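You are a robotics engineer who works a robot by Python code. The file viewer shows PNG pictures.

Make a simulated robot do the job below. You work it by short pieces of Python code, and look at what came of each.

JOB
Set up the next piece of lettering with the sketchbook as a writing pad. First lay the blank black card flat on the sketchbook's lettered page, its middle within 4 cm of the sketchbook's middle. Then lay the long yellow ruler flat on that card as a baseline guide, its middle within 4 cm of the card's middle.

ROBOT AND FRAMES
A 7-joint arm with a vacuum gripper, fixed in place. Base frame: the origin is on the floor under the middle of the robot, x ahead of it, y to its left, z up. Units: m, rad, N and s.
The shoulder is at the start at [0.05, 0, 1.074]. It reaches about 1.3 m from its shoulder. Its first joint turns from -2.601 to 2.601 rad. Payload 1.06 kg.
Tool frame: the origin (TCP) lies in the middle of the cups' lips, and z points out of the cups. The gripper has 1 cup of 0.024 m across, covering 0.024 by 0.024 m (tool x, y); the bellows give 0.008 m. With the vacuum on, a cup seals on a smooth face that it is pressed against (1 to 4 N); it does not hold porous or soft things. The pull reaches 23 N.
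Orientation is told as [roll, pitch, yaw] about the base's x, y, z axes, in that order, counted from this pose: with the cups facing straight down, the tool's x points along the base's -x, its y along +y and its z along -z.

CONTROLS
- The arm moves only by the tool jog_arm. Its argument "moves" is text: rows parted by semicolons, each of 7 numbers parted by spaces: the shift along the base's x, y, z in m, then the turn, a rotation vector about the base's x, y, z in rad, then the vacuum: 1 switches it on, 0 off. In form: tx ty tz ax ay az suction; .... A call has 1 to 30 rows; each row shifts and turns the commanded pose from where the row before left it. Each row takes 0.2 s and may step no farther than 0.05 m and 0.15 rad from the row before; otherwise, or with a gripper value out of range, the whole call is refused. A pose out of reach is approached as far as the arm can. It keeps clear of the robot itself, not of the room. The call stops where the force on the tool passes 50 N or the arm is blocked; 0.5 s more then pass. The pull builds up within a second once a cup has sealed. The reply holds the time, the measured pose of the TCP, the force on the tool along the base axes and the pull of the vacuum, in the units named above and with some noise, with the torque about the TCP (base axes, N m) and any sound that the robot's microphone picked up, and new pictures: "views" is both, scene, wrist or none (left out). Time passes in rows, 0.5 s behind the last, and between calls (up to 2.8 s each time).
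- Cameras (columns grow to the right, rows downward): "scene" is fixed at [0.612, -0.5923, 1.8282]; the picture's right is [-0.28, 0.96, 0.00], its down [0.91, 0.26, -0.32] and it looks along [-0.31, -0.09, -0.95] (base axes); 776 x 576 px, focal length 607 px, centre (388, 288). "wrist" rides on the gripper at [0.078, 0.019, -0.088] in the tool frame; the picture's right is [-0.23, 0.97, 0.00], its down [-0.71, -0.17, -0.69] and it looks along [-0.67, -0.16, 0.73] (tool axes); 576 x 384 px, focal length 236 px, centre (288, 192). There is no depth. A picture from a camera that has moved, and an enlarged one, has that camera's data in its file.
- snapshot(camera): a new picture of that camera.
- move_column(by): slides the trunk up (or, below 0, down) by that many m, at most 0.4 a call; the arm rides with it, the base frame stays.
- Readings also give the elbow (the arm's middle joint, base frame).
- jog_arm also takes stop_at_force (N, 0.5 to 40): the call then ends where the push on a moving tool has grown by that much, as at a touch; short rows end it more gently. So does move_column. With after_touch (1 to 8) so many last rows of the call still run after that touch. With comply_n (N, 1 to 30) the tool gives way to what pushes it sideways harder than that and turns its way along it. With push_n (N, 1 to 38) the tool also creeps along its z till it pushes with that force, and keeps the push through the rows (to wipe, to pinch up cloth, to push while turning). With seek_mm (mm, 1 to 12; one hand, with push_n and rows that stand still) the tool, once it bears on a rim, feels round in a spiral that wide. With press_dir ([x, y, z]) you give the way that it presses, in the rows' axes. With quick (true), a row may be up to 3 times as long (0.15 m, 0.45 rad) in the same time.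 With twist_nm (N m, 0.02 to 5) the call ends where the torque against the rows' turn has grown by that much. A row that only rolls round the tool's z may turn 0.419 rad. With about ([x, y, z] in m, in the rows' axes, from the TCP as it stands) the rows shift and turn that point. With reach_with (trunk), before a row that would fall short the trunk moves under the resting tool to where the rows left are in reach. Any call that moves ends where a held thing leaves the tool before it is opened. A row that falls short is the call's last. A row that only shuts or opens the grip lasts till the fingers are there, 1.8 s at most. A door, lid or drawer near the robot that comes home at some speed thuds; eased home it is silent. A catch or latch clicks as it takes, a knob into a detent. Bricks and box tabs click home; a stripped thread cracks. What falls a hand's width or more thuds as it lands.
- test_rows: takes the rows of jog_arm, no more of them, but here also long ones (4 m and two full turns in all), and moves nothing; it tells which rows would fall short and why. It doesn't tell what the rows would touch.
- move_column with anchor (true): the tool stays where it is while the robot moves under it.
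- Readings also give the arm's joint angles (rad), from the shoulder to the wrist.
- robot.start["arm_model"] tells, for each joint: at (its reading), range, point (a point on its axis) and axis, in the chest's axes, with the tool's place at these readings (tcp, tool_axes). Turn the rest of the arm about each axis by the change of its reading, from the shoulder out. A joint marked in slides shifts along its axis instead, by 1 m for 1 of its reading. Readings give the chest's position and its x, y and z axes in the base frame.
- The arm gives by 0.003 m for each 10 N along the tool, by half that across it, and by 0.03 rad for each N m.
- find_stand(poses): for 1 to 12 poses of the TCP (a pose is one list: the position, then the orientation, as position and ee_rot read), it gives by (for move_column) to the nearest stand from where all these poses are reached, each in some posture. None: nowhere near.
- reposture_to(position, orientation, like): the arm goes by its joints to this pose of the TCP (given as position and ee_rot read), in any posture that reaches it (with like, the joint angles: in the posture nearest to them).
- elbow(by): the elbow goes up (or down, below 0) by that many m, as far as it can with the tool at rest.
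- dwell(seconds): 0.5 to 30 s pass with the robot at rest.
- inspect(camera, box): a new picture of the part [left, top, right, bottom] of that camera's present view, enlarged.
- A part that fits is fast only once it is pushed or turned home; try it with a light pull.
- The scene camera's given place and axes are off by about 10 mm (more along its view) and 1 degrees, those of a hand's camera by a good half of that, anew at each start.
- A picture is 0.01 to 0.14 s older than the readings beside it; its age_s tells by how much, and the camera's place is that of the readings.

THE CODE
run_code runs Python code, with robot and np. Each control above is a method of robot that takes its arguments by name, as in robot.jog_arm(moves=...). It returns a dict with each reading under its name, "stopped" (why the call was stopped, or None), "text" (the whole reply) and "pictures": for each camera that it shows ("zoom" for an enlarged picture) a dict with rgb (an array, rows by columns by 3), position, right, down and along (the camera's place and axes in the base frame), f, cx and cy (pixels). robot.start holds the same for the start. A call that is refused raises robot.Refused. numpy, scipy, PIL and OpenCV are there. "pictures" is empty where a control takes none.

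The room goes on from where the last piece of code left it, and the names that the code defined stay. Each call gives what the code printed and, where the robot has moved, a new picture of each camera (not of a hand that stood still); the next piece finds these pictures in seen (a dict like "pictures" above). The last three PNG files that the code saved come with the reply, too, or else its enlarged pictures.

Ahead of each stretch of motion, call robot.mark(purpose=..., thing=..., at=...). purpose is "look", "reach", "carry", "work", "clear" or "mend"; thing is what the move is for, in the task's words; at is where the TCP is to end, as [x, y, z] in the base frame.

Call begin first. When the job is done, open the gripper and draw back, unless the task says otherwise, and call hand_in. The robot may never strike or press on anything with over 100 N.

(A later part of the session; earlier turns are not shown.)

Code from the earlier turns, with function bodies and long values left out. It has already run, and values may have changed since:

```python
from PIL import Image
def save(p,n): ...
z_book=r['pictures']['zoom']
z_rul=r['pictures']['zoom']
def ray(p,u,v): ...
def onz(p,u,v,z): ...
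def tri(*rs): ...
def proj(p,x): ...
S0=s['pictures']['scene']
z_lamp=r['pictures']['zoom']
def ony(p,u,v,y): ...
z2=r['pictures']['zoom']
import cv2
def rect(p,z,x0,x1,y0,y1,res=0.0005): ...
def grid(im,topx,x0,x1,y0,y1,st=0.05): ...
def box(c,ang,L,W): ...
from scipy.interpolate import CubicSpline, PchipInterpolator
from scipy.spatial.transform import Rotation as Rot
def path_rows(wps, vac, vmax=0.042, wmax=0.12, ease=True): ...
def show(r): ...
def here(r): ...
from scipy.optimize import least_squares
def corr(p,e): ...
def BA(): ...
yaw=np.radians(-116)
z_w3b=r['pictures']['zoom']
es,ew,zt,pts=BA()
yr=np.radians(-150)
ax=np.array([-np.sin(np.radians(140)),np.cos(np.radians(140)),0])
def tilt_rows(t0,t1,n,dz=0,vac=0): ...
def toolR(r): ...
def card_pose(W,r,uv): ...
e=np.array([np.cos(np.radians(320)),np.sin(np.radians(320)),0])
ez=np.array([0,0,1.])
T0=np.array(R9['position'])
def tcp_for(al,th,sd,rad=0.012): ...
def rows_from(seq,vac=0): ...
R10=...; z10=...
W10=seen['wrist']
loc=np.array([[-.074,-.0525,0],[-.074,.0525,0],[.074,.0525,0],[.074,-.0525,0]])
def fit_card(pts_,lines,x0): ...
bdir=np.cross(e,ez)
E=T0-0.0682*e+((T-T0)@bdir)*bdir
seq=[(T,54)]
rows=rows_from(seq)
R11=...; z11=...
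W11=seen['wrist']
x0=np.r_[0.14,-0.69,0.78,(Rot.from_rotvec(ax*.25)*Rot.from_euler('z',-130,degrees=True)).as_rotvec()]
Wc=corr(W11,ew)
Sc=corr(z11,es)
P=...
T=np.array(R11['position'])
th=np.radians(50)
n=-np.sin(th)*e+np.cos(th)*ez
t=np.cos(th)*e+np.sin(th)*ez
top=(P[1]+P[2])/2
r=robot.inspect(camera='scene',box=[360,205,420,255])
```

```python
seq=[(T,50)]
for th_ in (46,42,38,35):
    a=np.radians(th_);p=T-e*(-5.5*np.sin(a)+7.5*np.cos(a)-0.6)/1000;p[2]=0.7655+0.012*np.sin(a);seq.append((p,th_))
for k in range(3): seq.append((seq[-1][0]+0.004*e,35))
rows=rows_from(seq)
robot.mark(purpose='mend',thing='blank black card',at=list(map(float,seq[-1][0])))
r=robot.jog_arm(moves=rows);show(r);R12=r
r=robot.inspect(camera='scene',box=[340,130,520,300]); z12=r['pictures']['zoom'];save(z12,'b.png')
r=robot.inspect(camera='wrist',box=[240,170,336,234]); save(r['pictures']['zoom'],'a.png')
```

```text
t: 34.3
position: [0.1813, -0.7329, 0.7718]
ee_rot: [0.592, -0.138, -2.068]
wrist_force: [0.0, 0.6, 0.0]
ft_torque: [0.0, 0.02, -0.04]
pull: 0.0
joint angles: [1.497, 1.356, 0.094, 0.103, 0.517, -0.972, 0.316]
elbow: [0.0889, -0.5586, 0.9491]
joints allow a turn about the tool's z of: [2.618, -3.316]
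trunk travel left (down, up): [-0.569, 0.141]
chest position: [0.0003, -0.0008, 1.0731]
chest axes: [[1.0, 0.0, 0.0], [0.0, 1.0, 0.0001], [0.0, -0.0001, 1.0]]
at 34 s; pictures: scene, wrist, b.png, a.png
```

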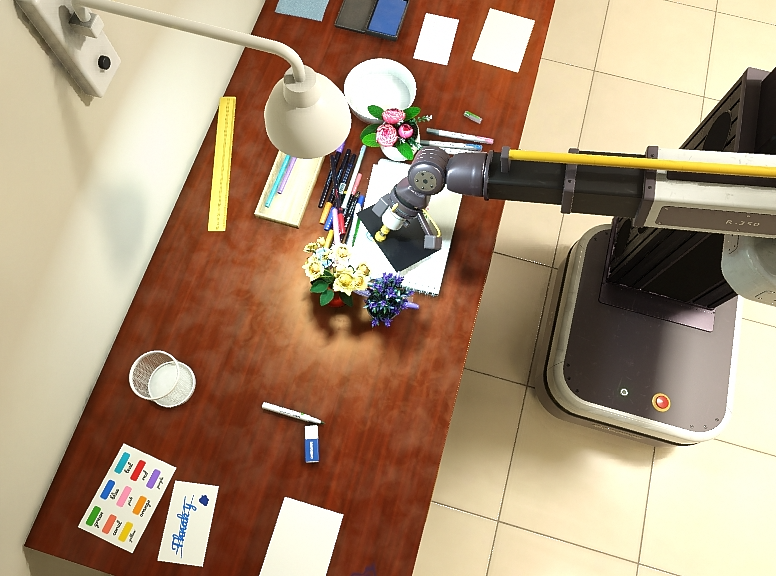

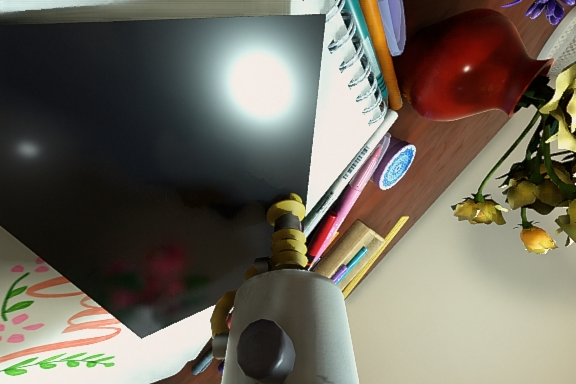

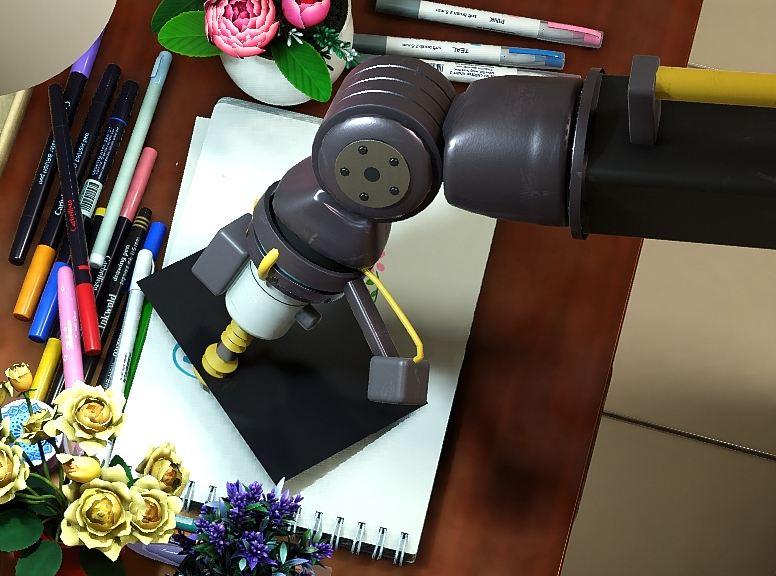

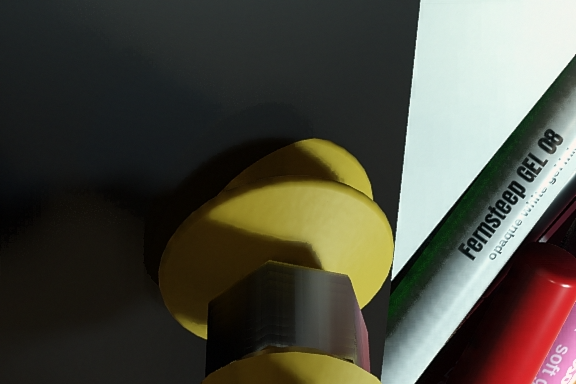

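```python
W12=seen['wrist']
Wc=corr(W12,ew);Sc=corr(z12,es)
P=fit_card([(Wc,1,(325.5,14),1),(Wc,3,(141,338),1),(Sc,0,(428,404),3),(Sc,1,(279,486),3),(Sc,2,(137,281),3)],[(Wc,0,1,(0,25)),(Wc,0,3,(0,227)),(Wc,1,2,(307,202))],x0)
T=np.array(R12['position'])
print(P,P.mean(0));print('a',(P-T0)@e*1000,'b',(P-T0)@bdir*1000)
th=np.radians(35);n=-np.sin(th)*e+np.cos(th)*ez;t=np.cos(th)*e+np.sin(th)*ez
top=(P[1]+P[2])/2;print('top edge rel cup: radial',(top-T)@t*1000,'axial',(top-T)@n*1000)
```

```text
res [ 0.4 -0.5  0.1  0.5  0.7 -2.1 -0.2 -1.5  0.3 -0.6 -0.   0.6 -1. ]
[[ 0.1585 -0.6078  0.7659]
 [ 0.2369 -0.6762  0.7796]
 [ 0.1397 -0.7878  0.7789]
 [ 0.0613 -0.7193  0.7651]] [ 0.1491 -0.6978  0.7724]
a [-29.9296  74.1414  71.329  -32.742 ] b [-80.5218 -78.4732  69.4981  67.4496]
top edge rel cup: radial 8.213668390533108 axial 3.368572943465111
at 34 s; pictures: none, as the robot has not moved
```

```python
E=T0-0.055*e+((T-T0)@bdir+0.002)*bdir;E[2]=0.764
p1=tcp_for(36,35,.105,.0082)
seq=[(T,35)]+[(T+(p1-T)*f,35) for f in (.12,.32,.56,.8,1)]
for al,rho in [(35.5,3),(35,-2),(34,-7),(33,-12),(32,-17),(32,-23)]: seq.append((tcp_for(al,35,.105,rho/1000),35))
rows=rows_from(seq)
robot.mark(purpose='mend',thing='blank black card',at=list(map(float,seq[-1][0])))
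r=robot.jog_arm(moves=rows);show(r);R13=r
r=robot.inspect(camera='scene',box=[340,130,520,300]); z13=r['pictures']['zoom'];save(z13,'b.png')
```

```text
t: 37.0
position: [0.1733, -0.725, 0.8289]
ee_rot: [0.593, -0.139, -2.07]
wrist_force: [0.6, -0.2, -0.1]
ft_torque: [-0.01, 0.0, -0.04]
pull: 0.2
joint angles: [1.511, 1.438, 0.087, 0.096, 0.497, -1.051, 0.351]
elbow: [0.0852, -0.5587, 0.9998]
joints allow a turn about the tool's z of: [2.618, -3.316]
trunk travel left (down, up): [-0.569, 0.141]
chest position: [0.0004, -0.0008, 1.0731]
chest axes: [[1.0, 0.0, 0.0], [0.0, 1.0, 0.0001], [0.0, -0.0001, 1.0]]
at 37 s; pictures: scene, wrist, b.png
```

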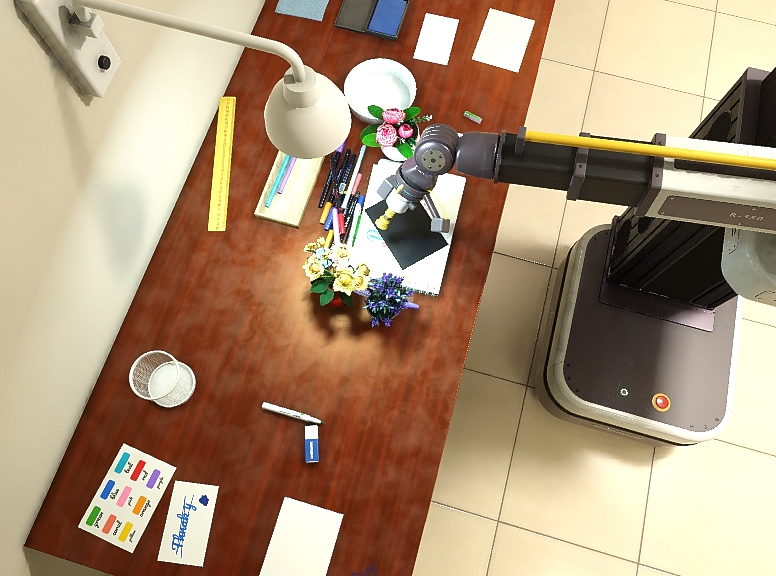

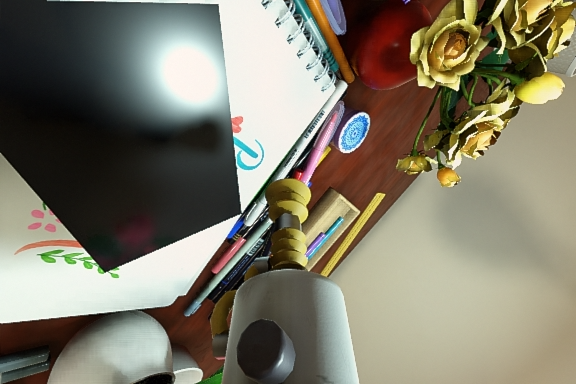

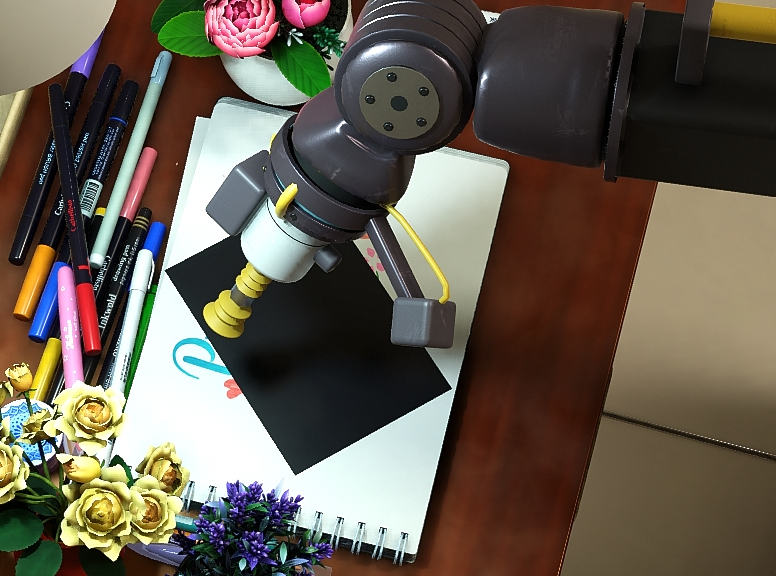

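```python
W13=seen['wrist']
Wc=corr(W13,ew);Sc=corr(z13,es)
PC=fit_card([(Wc,1,(219,4),1),(Wc,2,(241,214),1),(Wc,3,(105,273),1),(Sc,0,(452,391),3),(Sc,1,(295,474),3),(Sc,2,(165,270),3)],[(Wc,0,3,(0,153))],x0)
print(PC,PC.mean(0),np.degrees(np.arctan2(*(PC[1]-PC[2])[[1,0]])))
bk=np.array([onz(Sc,*a,.763) for a in [(217,97),(510,162),(416,555)]]);print(bk,(bk[0]+bk[2])/2)
print('near rose',tri(ray(Wc,450,45),ray(corr(z_book,es),292,390)))
print('hand in scene',tri(ray(Sc,226,318),(np.array(R13['position']),ez)))
rul=np.array([onz(corr(z_rul,es),*a,.7525) for a in [(320,57),(375,57),(338,512),(279,511)]]);print(rul.mean(0))
def path6(wps,vac,vmax=0.042,wmax=0.12):
    # wps: x y z yaw lean(about ax)
    w=np.array(wps,float)
    def RR(P): return Rot.from_rotvec(np.outer(P[:,4],ax))*Rot.from_rotvec(np.outer(P[:,3],ez))
    def cost(P):
        R=RR(P);return np.maximum(np.linalg.norm(np.diff(P[:,:3],axis=0),axis=1)/vmax,(R[1:]*R[:-1].inv()).magnitude()/wmax)
    t=np.r_[0,np.cumsum(cost(w))];f=PchipInterpolator(t,w,axis=0)
    tt=np.linspace(0,t[-1],2000);c=np.r_[0,np.cumsum(cost(f(tt)))];n=1
    while True:
        pr=np.array([min(1,(i+.8)/2.6,(n-i-.2)/2.6) for i in range(n)])
        if pr.sum()>=c[-1]:break
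        n+=1
    Q=f(np.interp(np.r_[0,np.cumsum(pr)]/pr.sum()*c[-1],c,tt));R=RR(Q)
    D=np.c_[np.diff(Q[:,:3],axis=0),(R[1:]*R[:-1].inv()).as_rotvec()]
    return '; '.join('%.5f %.5f %.5f %.5f %.5f %.5f %d'%(*d,vac) for d in D),Q,R
p=R13['position'];d=np.radians
rows,Q,R=path6([[*p,yaw,d(35)],[0.14,-0.785,0.82,yaw,d(14)],[0.115,-0.87,0.812,yaw,0],[0.103,-0.96,0.808,yaw-.15,0],[0.098,-1.078,0.79,yr,0]],0)
print(len(Q),robot.test_rows(moves=rows)['text'])
for q,Rq in zip(Q,R): print(q[:3],'cam',q[:3]+Rq.apply([-.082,.02,.095]),'wrist',q[:3]+Rq.apply([0,0,.193]),'box',q[:3]+Rq.apply([.043,0,.09]))
```

```text
res [ 0.   0.   0.4 -0.6 -0.6  0.4  0.8 -1.7  0.8 -0.2  0.9 -0.4  0.8]
[[ 0.1475 -0.5961  0.7657]
 [ 0.2235 -0.6685  0.764 ]
 [ 0.1216 -0.7757  0.764 ]
 [ 0.0455 -0.7034  0.7657]] [ 0.1345 -0.6859  0.7648] 46.444746001000375
[[ 0.0031 -0.7802  0.763 ]
 [-0.0036 -0.5997  0.763 ]
 [ 0.2516 -0.5917  0.763 ]] [ 0.1274 -0.686   0.763 ]
near rose (array([ 0.2732, -0.7296,  0.8445]), [0.002166161641558607, 0.0021661616415585344])
hand in scene (array([ 0.1733, -0.725 ,  0.8337]), [1.5585630905975533e-06, 1.558563090743231e-06])
[ 0.0936 -1.0905  0.7525]
15 every row is in reach
[ 0.1733 -0.725   0.8289] cam [ 0.1855 -0.6251  0.9065] wrist [ 0.0885 -0.6538  0.987 ] box [ 0.1135 -0.7293  0.9086]
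[ 0.1703 -0.7276  0.8282] cam [ 0.1847 -0.6295  0.9076] wrist [ 0.0898 -0.6601  0.9901] box [ 0.1126 -0.7337  0.9093]
[ 0.1634 -0.7365  0.8265] cam [ 0.1827 -0.6425  0.9098] wrist [ 0.093  -0.6774  0.9961] box [ 0.1108 -0.7468  0.9106]
[ 0.1531 -0.7554  0.8237] cam [ 0.1799 -0.6677  0.9117] wrist [ 0.0979 -0.7091  1.0028] box [ 0.1079 -0.772   0.9111]
[ 0.1424 -0.7794  0.8207] cam [ 0.177  -0.6983  0.9122] wrist [ 0.1031 -0.7465  1.0068] box [ 0.1049 -0.8025  0.9102]
[ 0.1321 -0.8063  0.8176] cam [ 0.1748 -0.732   0.9114] wrist [ 0.1093 -0.7872  1.0083] box [ 0.1025 -0.836   0.9081]
[ 0.1218 -0.8403  0.8143] cam [ 0.1727 -0.7727  0.9092] wrist [ 0.1155 -0.835   1.0071] box [ 0.1    -0.8764  0.9046]
[ 0.1134 -0.8791  0.8115] cam [ 0.1674 -0.8143  0.9065] wrist [ 0.1134 -0.8791  1.0045] box [ 0.0944 -0.9177  0.9015]
[ 0.1073 -0.9185  0.8099] cam [ 0.1648 -0.8567  0.9049] wrist [ 0.1073 -0.9185  1.0029] box [ 0.0863 -0.9561  0.8999]
[ 0.1031 -0.9582  0.8081] cam [ 0.1659 -0.9018  0.9031] wrist [ 0.1031 -0.9582  1.0011] box [ 0.0789 -0.9937  0.8981]
[ 0.1008 -0.9975  0.8045] cam [ 0.1692 -0.948   0.8995] wrist [ 0.1008 -0.9975  0.9975] box [ 0.0729 -1.0302  0.8945]
[ 0.0992 -1.0303  0.7999] cam [ 0.1727 -0.9889  0.8949] wrist [ 0.0992 -1.0303  0.9929] box [ 0.0677 -1.0596  0.8899]
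[ 0.0983 -1.0566  0.795 ] cam [ 0.1761 -1.0238  0.89  ] wrist [ 0.0983 -1.0566  0.988 ] box [ 0.0637 -1.0821  0.885 ]
[ 0.098  -1.0718  0.7916] cam [ 0.1782 -1.0453  0.8866] wrist [ 0.098  -1.0718  0.9846] box [ 0.0616 -1.0946  0.8816]
[ 0.098 -1.078  0.79 ] cam [ 0.179  -1.0543  0.885 ] wrist [ 0.098 -1.078  0.983] box [ 0.0608 -1.0995  0.88  ]
at 37 s; pictures: scene, wrist
```

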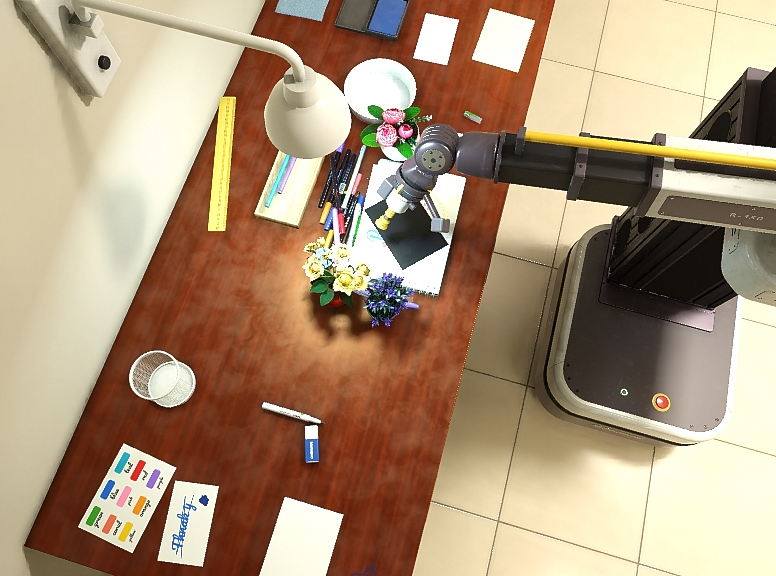

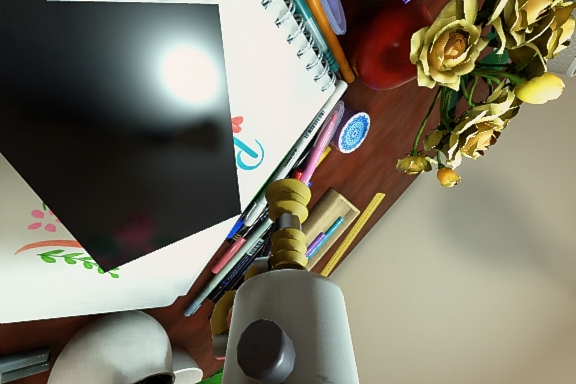

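```python
robot.mark(purpose='reach',thing='long yellow ruler',at=[0.096,-1.089,0.753])
r=robot.jog_arm(moves=rows);show(r);R14=r
r=robot.inspect(camera='wrist',box=[120,0,480,240]); z_w14=r['pictures']['zoom'];save(z_w14,'a.png')
r=robot.inspect(camera='scene',box=[110,40,390,250]); z14=r['pictures']['zoom'];save(z14,'b.png')
```

```text
t: 40.2
position: [0.0969, -1.0799, 0.7903]
ee_rot: [0.005, 0.004, -2.621]
wrist_force: [-0.1, -0.3, -0.1]
ft_torque: [-0.04, 0.01, 0.02]
pull: 0.1
joint angles: [1.529, 1.487, 0.298, 0.305, 0.005, -1.484, 1.093]
elbow: [0.092, -0.9765, 0.9923]
joints allow a turn about the tool's z of: [1.92, -4.014]
trunk travel left (down, up): [-0.569, 0.141]
chest position: [0.0004, -0.0009, 1.0731]
chest axes: [[1.0, 0.0, 0.0], [0.0, 1.0, 0.0002], [0.0, -0.0002, 1.0]]
at 40 s; pictures: scene, wrist, a.png, b.png
```

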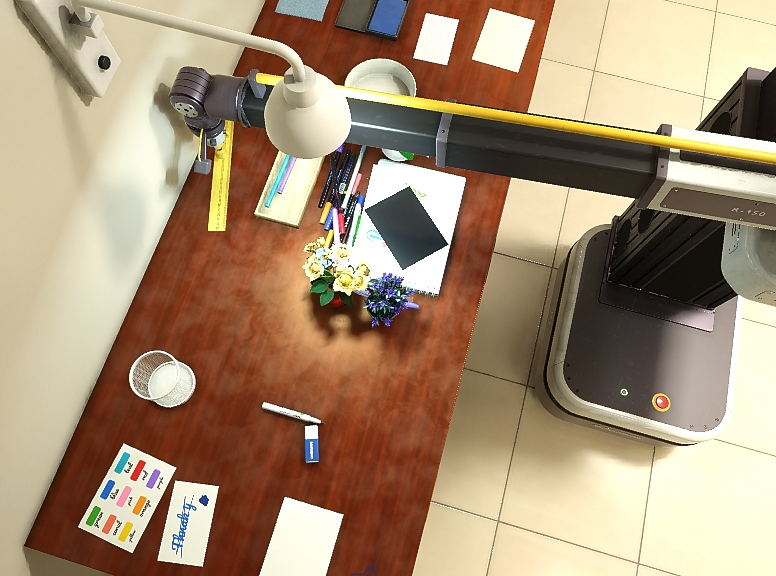

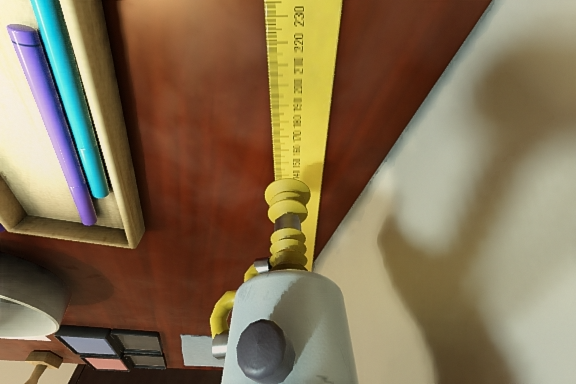

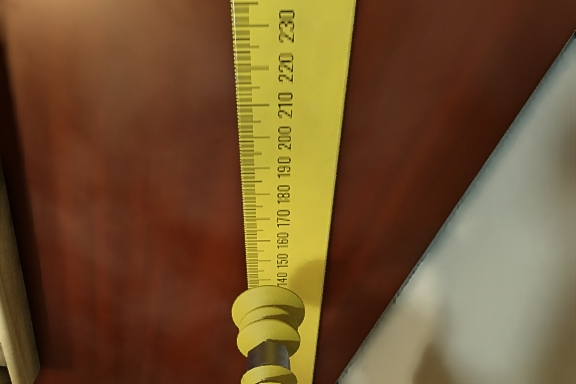

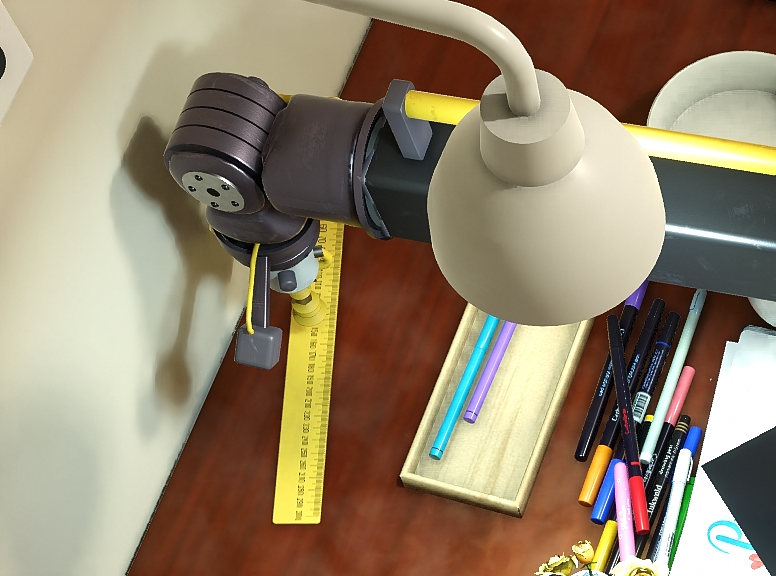

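```python
Wc=corr(z_w14,ew)
print('cup px',proj(Wc,R14['position']))
for z in (.750,.753):
    L=[onz(Wc,*a,z) for a in [(231,0),(247,280)]];Rr=[onz(Wc,*a,z) for a in [(355,0),(324,280),(313,380)]]
    m=(onz(Wc,246,261,z)+onz(Wc,326,261,z))/2
    print(z,'width',np.linalg.norm(L[0]-Rr[0]),np.linalg.norm(L[1]-Rr[1]),'150 mid',m,'80mm:',np.linalg.norm(onz(Wc,282,261,z)-onz(Wc,287,25,z)),'ang',np.degrees(np.arctan2(*((L[0]+Rr[0])-(L[1]+Rr[1]))[[1,0]])))
print('wall',onz(Wc,575,32,.75),onz(Wc,338,383,.75))
print('scene cup',proj(corr(z14,es),R14['position']))
r=robot.inspect(camera='wrist',box=[240,150,336,214]); zc=r['pictures']['zoom'];save(zc,'a.png');print(proj(corr(zc,ew),R14['position']))
r=robot.inspect(camera='scene',box=[190,195,250,240]); save(r['pictures']['zoom'],'b.png')
```

```text
cup px [272.4378 304.0469]
0.75 width 0.0345607731975312 0.035213160924632024 150 mid [ 0.0881 -1.0894  0.75  ] 80mm: 0.08324069152240568 ang 16.621490986709254
0.753 width 0.033794532589970165 0.03443245634760138 150 mid [ 0.0901 -1.0886  0.753 ] 80mm: 0.08139517731236813 ang 16.621490986709276
wall [ 0.1892 -1.1457  0.75  ] [ 0.0115 -1.1468  0.75  ]
scene cup [311.7027 312.8525]
[301.6421 240.1758]
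at 40 s; pictures: a.png, b.png
```

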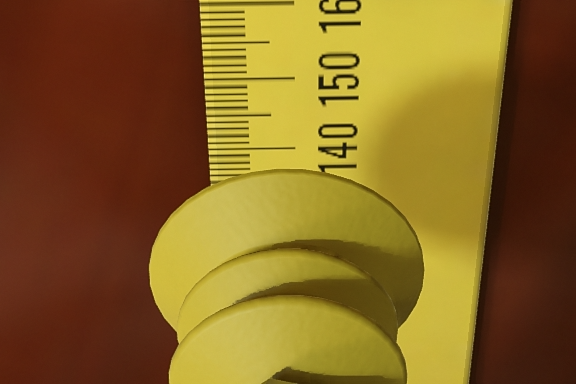

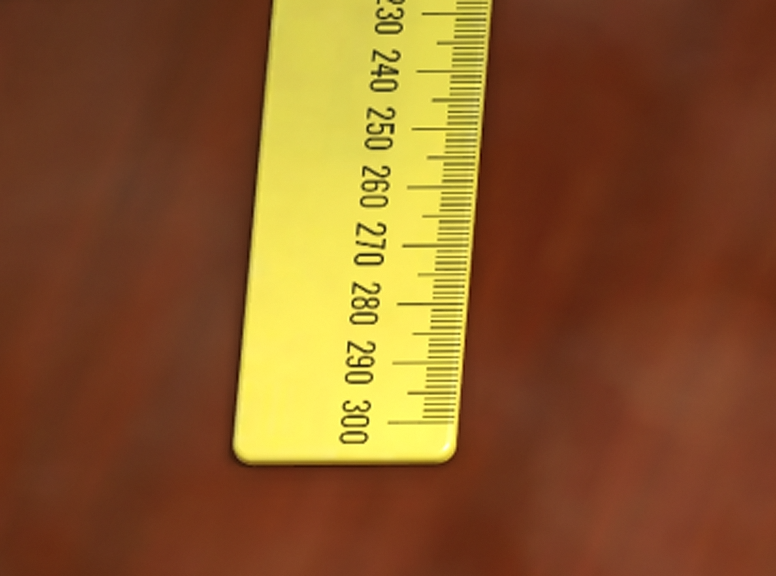

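```python
robot.mark(purpose='reach',thing='long yellow ruler',at=[0.0935,-1.0895,0.752])
dx,dy=0.0935-R14['position'][0],-1.0895-R14['position'][1]
rows='%.5f %.5f -0.008 0 0 0 0; %.5f %.5f -0.013 0 0 0 0; 0 0 -0.008 0 0 0 0; 0 0 -0.003 0 0 0 0'%(dx*.5,dy*.5,dx*.5,dy*.5)
r=robot.jog_arm(moves=rows,views='wrist');show(r);save(r['pictures']['wrist'],'a.png')
dx,dy=0.0935-r['position'][0],-1.0895-r['position'][1]
r=robot.jog_arm(moves='%.5f %.5f -0.001 0 0 0 1; '%(dx,dy)+'; '.join(['0 0 -0.0007 0 0 0 1']*16),stop_at_force=2.0);show(r)
r=robot.dwell(seconds=0.6);show(r);R15=r
r=robot.inspect(camera='wrist',box=[240,160,336,224]); save(r['pictures']['zoom'],'b.png')
```

```text
t: 41.3
position: [0.0922, -1.0907, 0.7563]
ee_rot: [0.005, 0.004, -2.619]
wrist_force: [1.0, 0.3, 0.7]
ft_torque: [-0.02, 0.0, -0.02]
pull: 0.0
joint angles: [1.532, 1.457, 0.305, 0.312, 0.005, -1.454, 1.086]
elbow: [0.0832, -0.9914, 0.9607]
joints allow a turn about the tool's z of: [1.92, -4.014]
trunk travel left (down, up): [-0.569, 0.141]
chest position: [0.0004, -0.0009, 1.0731]
chest axes: [[1.0, 0.0, 0.0], [0.0, 1.0, 0.0002], [0.0, -0.0002, 1.0]]
t: 43.8
position: [0.0958, -1.0866, 0.7531]
ee_rot: [0.006, 0.002, -2.619]
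wrist_force: [-0.2, 0.4, 0.0]
ft_torque: [0.03, 0.03, 0.03]
pull: 22.4
joint angles: [1.529, 1.454, 0.304, 0.311, 0.003, -1.45, 1.089]
elbow: [0.092, -0.989, 0.9584]
joints allow a turn about the tool's z of: [1.92, -4.014]
trunk travel left (down, up): [-0.569, 0.141]
chest position: [0.0004, -0.0007, 1.0731]
chest axes: [[1.0, 0.0, 0.0], [0.0, 1.0, 0.0], [0.0, 0.0, 1.0]]
stopped in row 10: the force on the tool changed by as much as was asked; the commanded pose now lies on the row's line, as far along as the tool got
t: 44.4
position: [0.0957, -1.089, 0.7528]
ee_rot: [0.006, 0.002, -2.62]
wrist_force: [0.4, -0.7, 0.1]
mean force: [-0.26, 0.48, 0.26]
ft_torque: [-0.01, 0.0, 0.0]
pull: 22.9
joint angles: [1.529, 1.454, 0.304, 0.312, 0.003, -1.45, 1.089]
elbow: [0.0907, -0.9857, 0.9594]
trunk travel left (down, up): [-0.569, 0.141]
chest position: [0.0004, -0.0007, 1.0731]
chest axes: [[1.0, 0.0001, 0.0], [-0.0001, 1.0, 0.0], [0.0, 0.0, 1.0]]
at 44 s; pictures: scene, wrist, a.png, b.png
```

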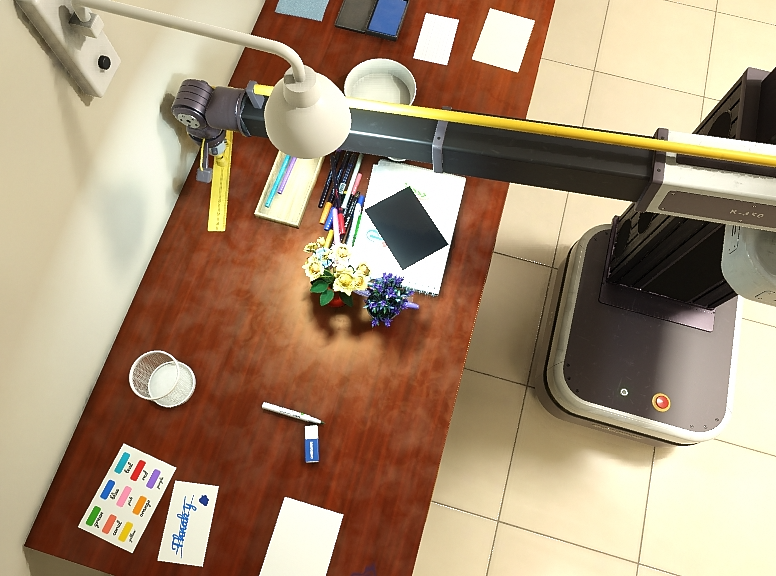

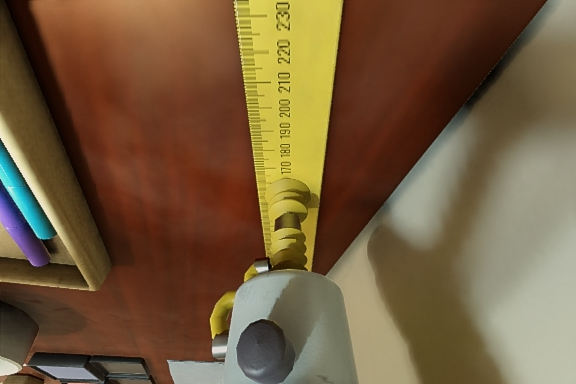

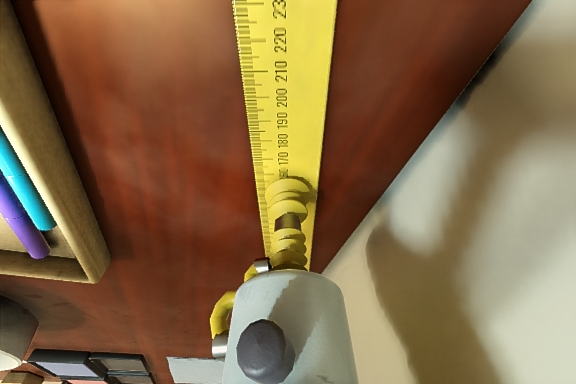

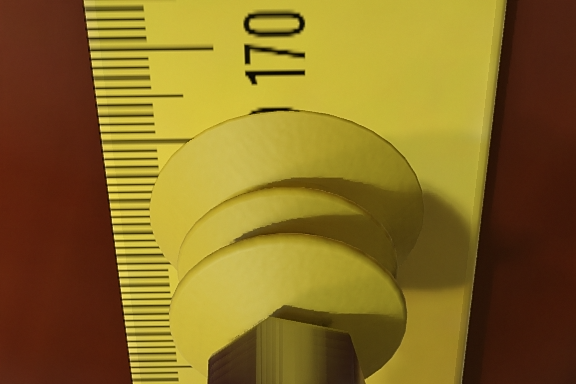

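```python
Sz=corr(z2,es)
pot=onz(Sz,232,242,.78);print('pot',pot,np.linalg.norm(onz(Sz,336,242,.78)-pot),tri(ray(Sz,232,242),ray(corr(z_w3b,ew),345,222)),tri(ray(Sz,232,242),ray(corr(W13,ew),112,365)))
obst={'pot':(pot[:2],.041),'leafL':(onz(Sz,90,236,.83)[:2],.022),'leafR':(onz(Sz,262,290,.83)[:2],.024),'peony':(onz(Sz,165,212,.86)[:2],.025),
'rose':((.273,-.735),.025),'rose2':((.2625,-.771),.025),'bud':((.249,-.816),.012),'rose3':((.255,-.836),.02),'purple':((.31,-.685),.055),'spiral':(onz(corr(z13,es),404,533,.765)[:2],.003)}
print(obst)
def clear(c,ang):
    a=np.array([np.cos(ang),np.sin(ang)]);b=np.array([-a[1],a[0]]);o={}
    for k,(p,rad) in obst.items():
        w=np.array(p)-c[:2];o[k]=np.hypot(max(abs(w@a)-.157,0),max(abs(w@b)-.0175,0))-rad
    o['wall']=min(q[1] for q in box(c,ang,.314,.035))+1.152
    return o
p=R15['position'];a0=d(16.7);y0=-2.62
def Y(a): return y0+d(a)-a0
goal=[0.138,-0.665]
rows,Q,R=path6([[*p,y0,0],[p[0],p[1]+.006,0.775,y0,0],[0.10,-1.045,0.803,Y(22),0],[0.115,-0.93,0.808,Y(54),0],[0.125,-0.83,0.808,Y(60),0],[0.134,-0.725,0.805,Y(57),0],[*goal,0.788,Y(46.4),0]],1,vmax=.036,wmax=.1)
print(len(Q),robot.test_rows(moves=rows)['text'])
B=(-0.13,0.37,-1.17,-0.5);im,tp=rect(corr(seen['scene'],es),0.763,*B,res=0.0008)
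for q,Rq in zip(Q,R):
    ang=q[3]-y0+a0;o=clear(q,ang);k=min(o,key=o.get);print(q[:3],round(np.degrees(ang)),k,round(o[k],3),'cam',q[:3]+Rq.apply([-.082,.02,.095]))
    cv2.polylines(im,[np.array([tp(*v) for v in box(q,ang,.314,.035)])],True,(0,255,255),1)
print(o);Image.fromarray(im).save('a.png')
```

```text
pot [-0.0378 -0.749   0.78  ] 0.040971851480885724 (array([-0.0372, -0.7477,  0.7825]), [0.0012784408203038195, 0.0012784408203039032]) (array([-0.0365, -0.7474,  0.7838]), [0.0013349218886758172, 0.0013349218886758514])
{'pot': (array([-0.0378, -0.749 ]), 0.041), 'leafL': (array([ 0.0055, -0.7936]), 0.022), 'leafR': (array([ 0.0097, -0.7254]), 0.024), 'peony': (array([ 0.0063, -0.7643]), 0.025), 'rose': ((0.273, -0.735), 0.025), 'rose2': ((0.2625, -0.771), 0.025), 'bud': ((0.249, -0.816), 0.012), 'rose3': ((0.255, -0.836), 0.02), 'purple': ((0.31, -0.685), 0.055), 'spiral': (array([ 0.2416, -0.6014]), 0.003)}
19 every row is in reach
[ 0.0957 -1.089   0.7528] 17 wall 0.001 cam [ 0.1768 -1.0655  0.8478]
[ 0.0957 -1.0872  0.7633] 17 wall 0.003 cam [ 0.1768 -1.0637  0.8583]
[ 0.0962 -1.0762  0.7842] 17 wall 0.013 cam [ 0.177  -1.0519  0.8792]
[ 0.0997 -1.0475  0.8026] 22 wall 0.031 cam [ 0.1785 -1.0173  0.8976]
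[ 0.1027 -1.0234  0.8048] 27 wall 0.042 cam [ 0.1782 -0.9857  0.8998]
[ 0.105  -1.0065  0.806 ] 33 wall 0.046 cam [ 0.1765 -0.9617  0.901 ]
[ 0.107  -0.9916  0.8069] 38 rose3 0.037 cam [ 0.1739 -0.9402  0.9019]
[ 0.1092 -0.9764  0.8075] 44 rose3 0.025 cam [ 0.1708 -0.9188  0.9025]
[ 0.1116 -0.9577  0.8078] 49 rose3 0.011 cam [ 0.1674 -0.8944  0.9028]
[ 0.1153 -0.9277  0.808 ] 54 bud 0.016 cam [ 0.1652 -0.8597  0.903 ]
[ 0.1189 -0.8932  0.808 ] 57 rose2 0.019 cam [ 0.1651 -0.8226  0.903 ]
[ 0.1223 -0.8587  0.808 ] 59 rose 0.031 cam [ 0.166  -0.7865  0.903 ]
[ 0.1255 -0.8242  0.808 ] 60 purple 0.037 cam [ 0.1684 -0.7515  0.903 ]
[ 0.1287 -0.7897  0.8075] 60 purple 0.034 cam [ 0.1721 -0.7174  0.9025]
[ 0.1316 -0.7552  0.8065] 58 spiral 0.029 cam [ 0.1765 -0.6837  0.9015]
[ 0.1343 -0.7207  0.8047] 57 spiral 0.004 cam [ 0.1813 -0.6506  0.8997]
[ 0.1365 -0.6889  0.7971] 52 leafL -0.0 cam [ 0.1892 -0.6229  0.8921]
[ 0.1376 -0.672   0.7908] 48 peony -0.006 cam [ 0.1945 -0.6097  0.8858]
[ 0.138 -0.665  0.788] 46 peony -0.014 cam [ 0.1968 -0.6044  0.883 ]
{'pot': np.float64(0.016653315308358882), 'leafL': np.float64(0.005467632643714741), 'leafR': np.float64(0.009745237347293934), 'peony': np.float64(-0.013981318074354309), 'rose': np.float64(0.10353656935555497), 'rose2': np.float64(0.12075906838494568), 'bud': np.float64(0.15501562772364497), 'rose3': np.float64(0.16515304976698317), 'purple': np.float64(0.06584995104195782), 'spiral': np.float64(0.010675154433319234), 'wall': np.float64(0.36123667573894325)}
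at 44 s; pictures: scene, wrist, a.png
```

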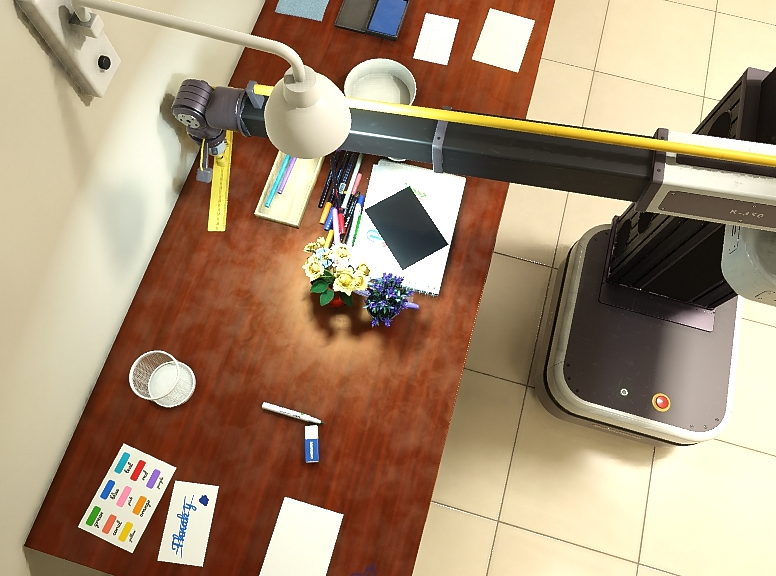

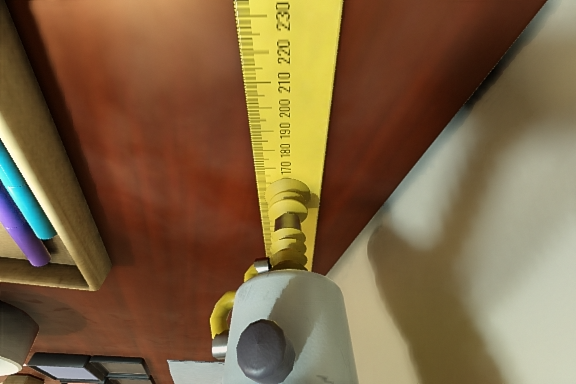

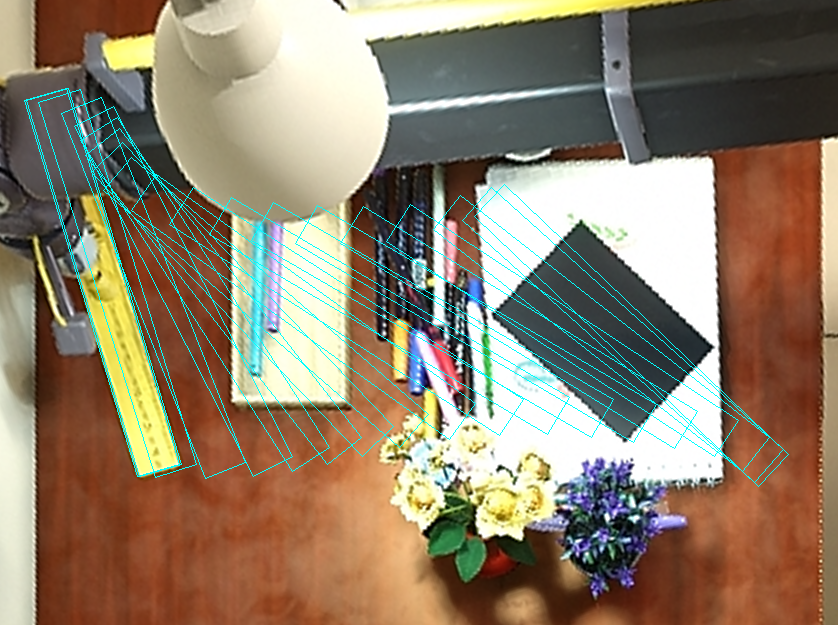

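```python
goal=[0.136,-0.667]
rows,Q,R=path6([[*p,y0,0],[p[0],p[1]+.007,0.775,y0,0],[0.096,-1.045,0.802,Y(23),0],[0.103,-0.93,0.806,Y(56),0],[0.118,-0.83,0.806,Y(60),0],[0.133,-0.725,0.803,Y(57),0],[*goal,0.785,Y(46.8),0]],1,vmax=.036,wmax=.1)
print([round(min(v for k,v in clear(q,q[3]-y0+a0).items() if k not in('spiral','peony')),3) for q in Q])
robot.mark(purpose='carry',thing='long yellow ruler',at=[*goal,0.767])
r=robot.jog_arm(moves=rows);show(r);R16=r
r=robot.inspect(camera='scene',box=[320,130,520,310]); z16=r['pictures']['zoom'];save(z16,'b.png')
```

```text
[np.float64(0.001), np.float64(0.003), np.float64(0.014), np.float64(0.028), np.float64(0.037), np.float64(0.041), np.float64(0.044), np.float64(0.036), np.float64(0.025), np.float64(0.031), np.float64(0.033), np.float64(0.04), np.float64(0.045), np.float64(0.038), np.float64(0.043), np.float64(0.03), np.float64(0.001), np.float64(-0.003), np.float64(0.003)]
t: 48.3
position: [0.1338, -0.6657, 0.7841]
ee_rot: [0.0, -0.003, -2.092]
wrist_force: [-0.6, 0.6, -0.5]
ft_torque: [0.0, 0.01, 0.04]
pull: 22.9
joint angles: [1.445, 1.428, 0.096, 0.101, -0.002, -1.424, 0.649]
elbow: [0.1227, -0.5683, 0.9934]
joints allow a turn about the tool's z of: [2.269, -3.665]
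trunk travel left (down, up): [-0.569, 0.141]
chest position: [0.0004, -0.0007, 1.0731]
chest axes: [[1.0, 0.0, 0.0], [0.0, 1.0, 0.0], [0.0, 0.0, 1.0]]
at 48 s; pictures: scene, wrist, b.png
```

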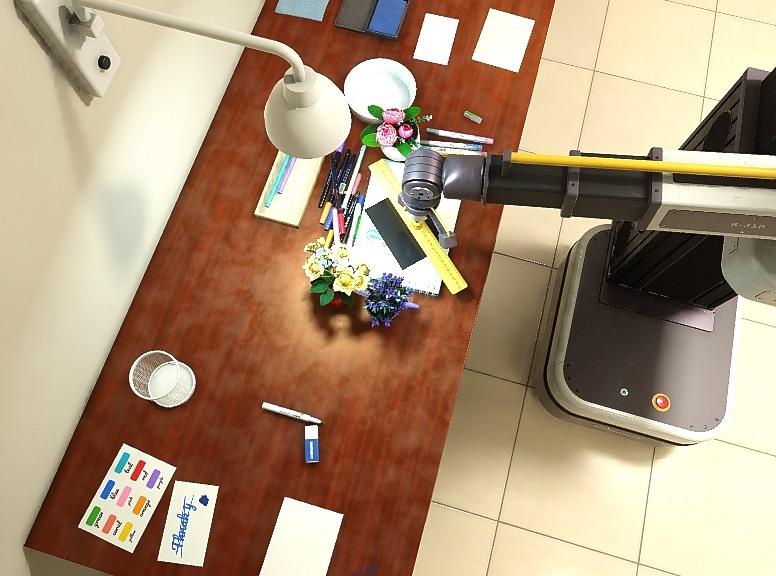

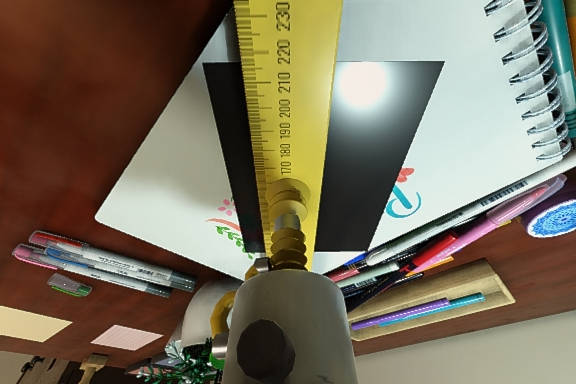

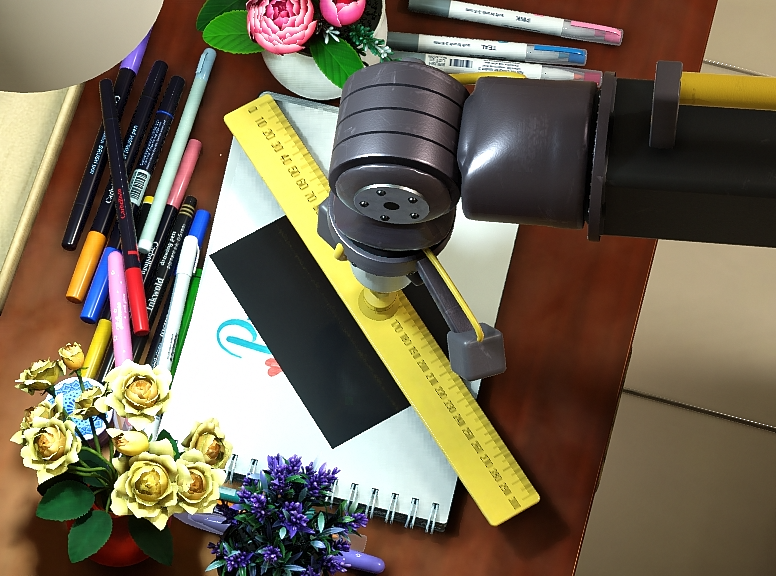

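```python
robot.mark(purpose='carry',thing='long yellow ruler',at=[0.134,-0.668,0.766])
rows='0 -0.001 -0.005 0 0 0 1; 0 -0.001 -0.005 0 0 0 1; 0 0 -0.004 0 0 0 1; '+'; '.join(['0 0 -0.001 0 0 0 1']*12)
r=robot.jog_arm(moves=rows,stop_at_force=2.2);show(r);R17=r
r=robot.inspect(camera='scene',box=[320,130,520,310]); z17=r['pictures']['zoom'];save(z17,'b.png')
```

```text
t: 50.7
position: [0.1332, -0.6674, 0.7673]
ee_rot: [0.0, -0.001, -2.092]
wrist_force: [-0.1, -0.2, 0.4]
ft_torque: [0.01, -0.02, 0.0]
pull: 23.1
joint angles: [1.445, 1.403, 0.098, 0.105, -0.002, -1.401, 0.648]
elbow: [0.1233, -0.5681, 0.9757]
joints allow a turn about the tool's z of: [2.269, -3.665]
trunk travel left (down, up): [-0.569, 0.141]
chest position: [0.0004, -0.0007, 1.073]
chest axes: [[1.0, 0.0, 0.0], [0.0, 1.0, 0.0], [0.0, 0.0, 1.0]]
stopped in row 9: the force on the tool changed by as much as was asked; the commanded pose now lies on the row's line, as far along as the tool got
at 51 s; pictures: scene, wrist, b.png
```

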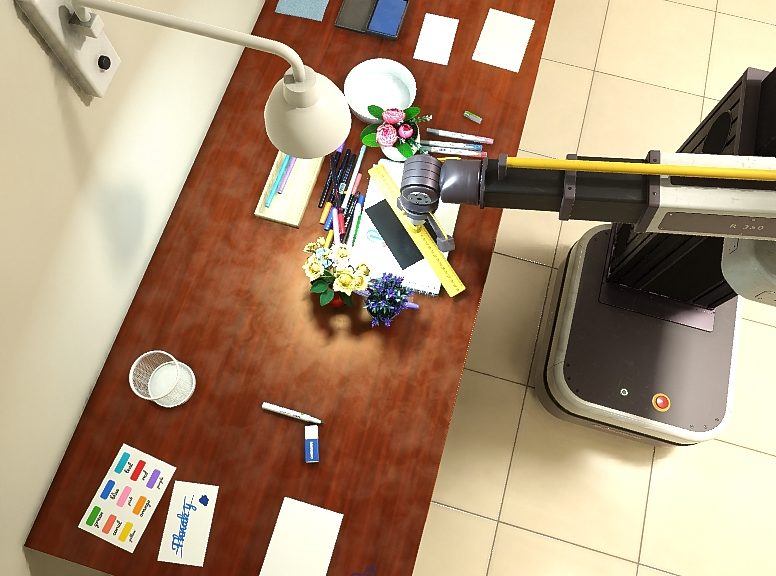

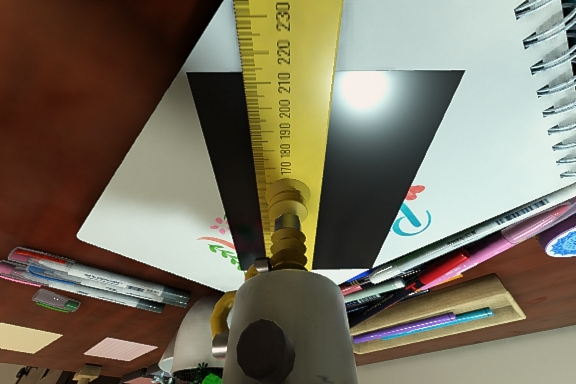

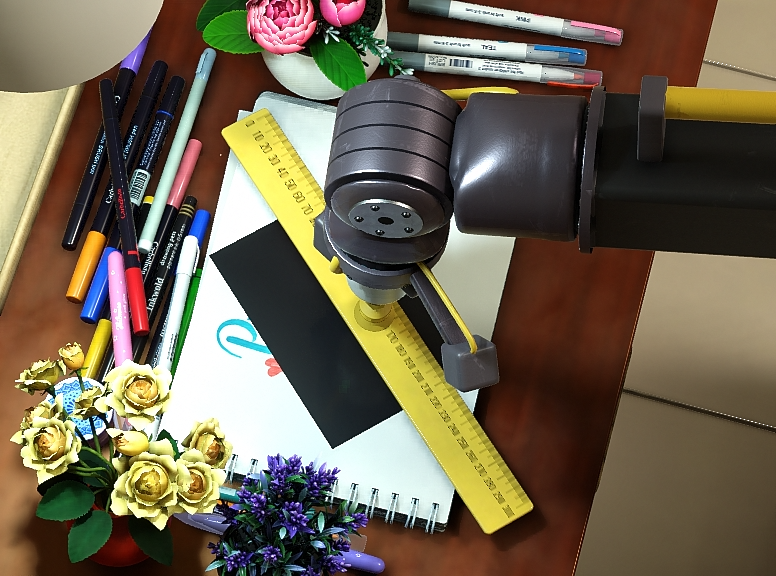

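```python
p=R17['position'];yy=R17['ee_rot'][2]
rows,Q,R=path6([[*p,yy,0],[p[0],p[1]+.001,0.80,yy,0],[0.125,-0.52,0.91,yy,0]],0)
robot.mark(purpose='clear',thing='long yellow ruler',at=[0.125,-0.52,0.91])
r=robot.jog_arm(moves='0 0 0 0 0 0 0; 0 0 0 0 0 0 0');print(r['pull'])
if r['pull']<1:
    r=robot.jog_arm(moves=rows);show(r);R18=r
r=robot.inspect(camera='scene',box=[320,130,520,310]); z18=r['pictures']['zoom'];save(z18,'b.png')
```

```text
0.1
t: 53.7
position: [0.1272, -0.5193, 0.9081]
ee_rot: [0.001, -0.003, -2.092]
wrist_force: [-0.5, 0.1, 0.0]
ft_torque: [0.01, 0.02, 0.03]
pull: 0.1
joint angles: [1.424, 1.623, 0.019, 0.026, -0.002, -1.62, 0.668]
elbow: [0.1085, -0.4215, 1.096]
joints allow a turn about the tool's z of: [2.269, -3.665]
trunk travel left (down, up): [-0.569, 0.141]
chest position: [0.0004, -0.0007, 1.0731]
chest axes: [[1.0, 0.0, 0.0], [0.0, 1.0, -0.0001], [0.0, 0.0001, 1.0]]
at 54 s; pictures: scene, wrist, b.png
```

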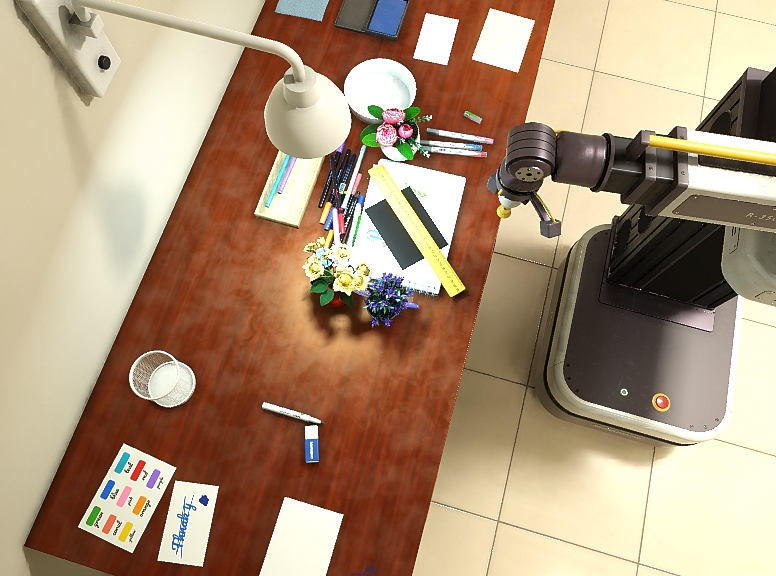

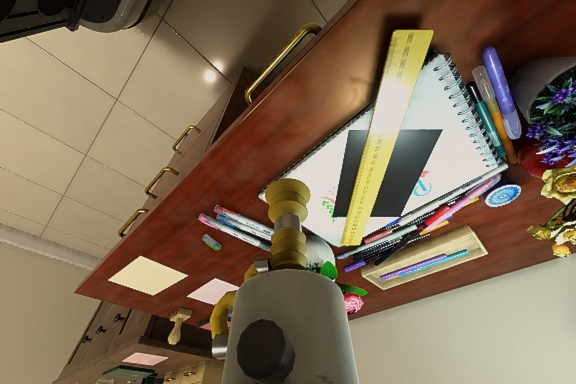

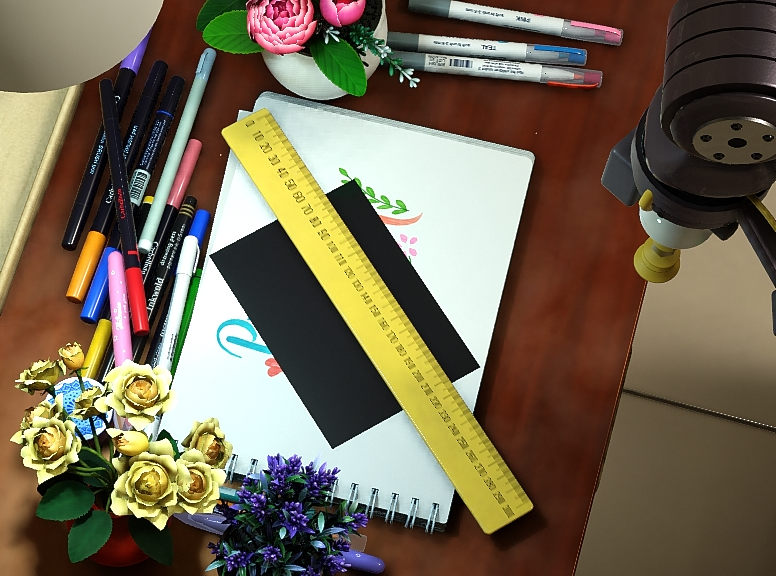

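```python
Sc=corr(z18,es);Wc=corr(seen['wrist'],ew)
c=np.mean([onz(Sc,*a,.764) for a in [(209,255),(355,178),(481,371),(333,449)]],0)
u=np.mean([onz(Sc,*a,.766) for a in [(220,130),(266,107),(535,507),(488,536)]],0)
b=np.mean([onz(Sc,*a,.763) for a in [(259,90),(447,526)]],0)
print('card-book',np.linalg.norm((c-b)[:2]),'ruler-card',np.linalg.norm((u-c)[:2]))
print('ruler ends',tri(ray(Sc,511,521),ray(Wc,414,30))[0],tri(ray(Sc,243,118),ray(Wc,350,245))[0])
D=np.abs(cv2.GaussianBlur(S0['rgb'],(3,3),0).astype(int)-cv2.GaussianBlur(seen['scene']['rgb'],(3,3),0)).max(2)
Image.fromarray(np.clip(D*3,0,255).astype('u1')).save('a.png')
```

```text
card-book 0.00908605123069094 ruler-card 0.01749213119203092
ruler ends [ 0.2392 -0.5559  0.7644] [ 0.0257 -0.7838  0.7661]
at 54 s; pictures: a.png
```

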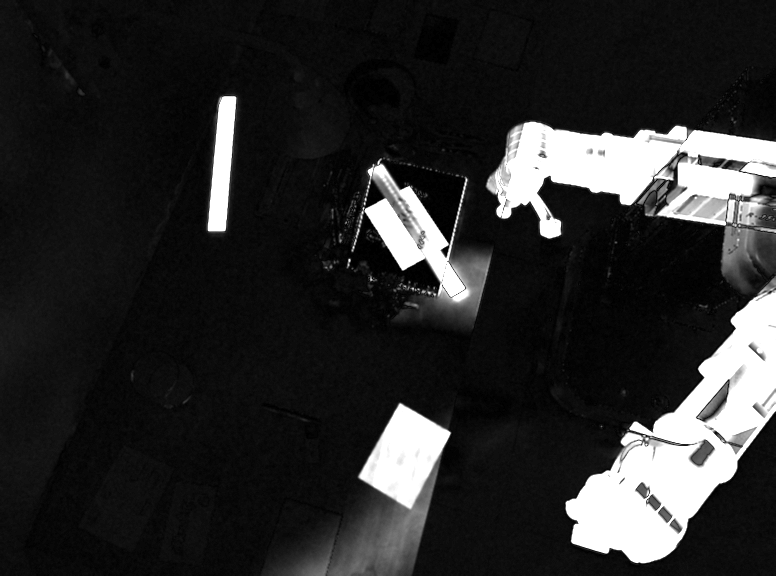

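Request:
hand_in()

```text
Handed in.
```

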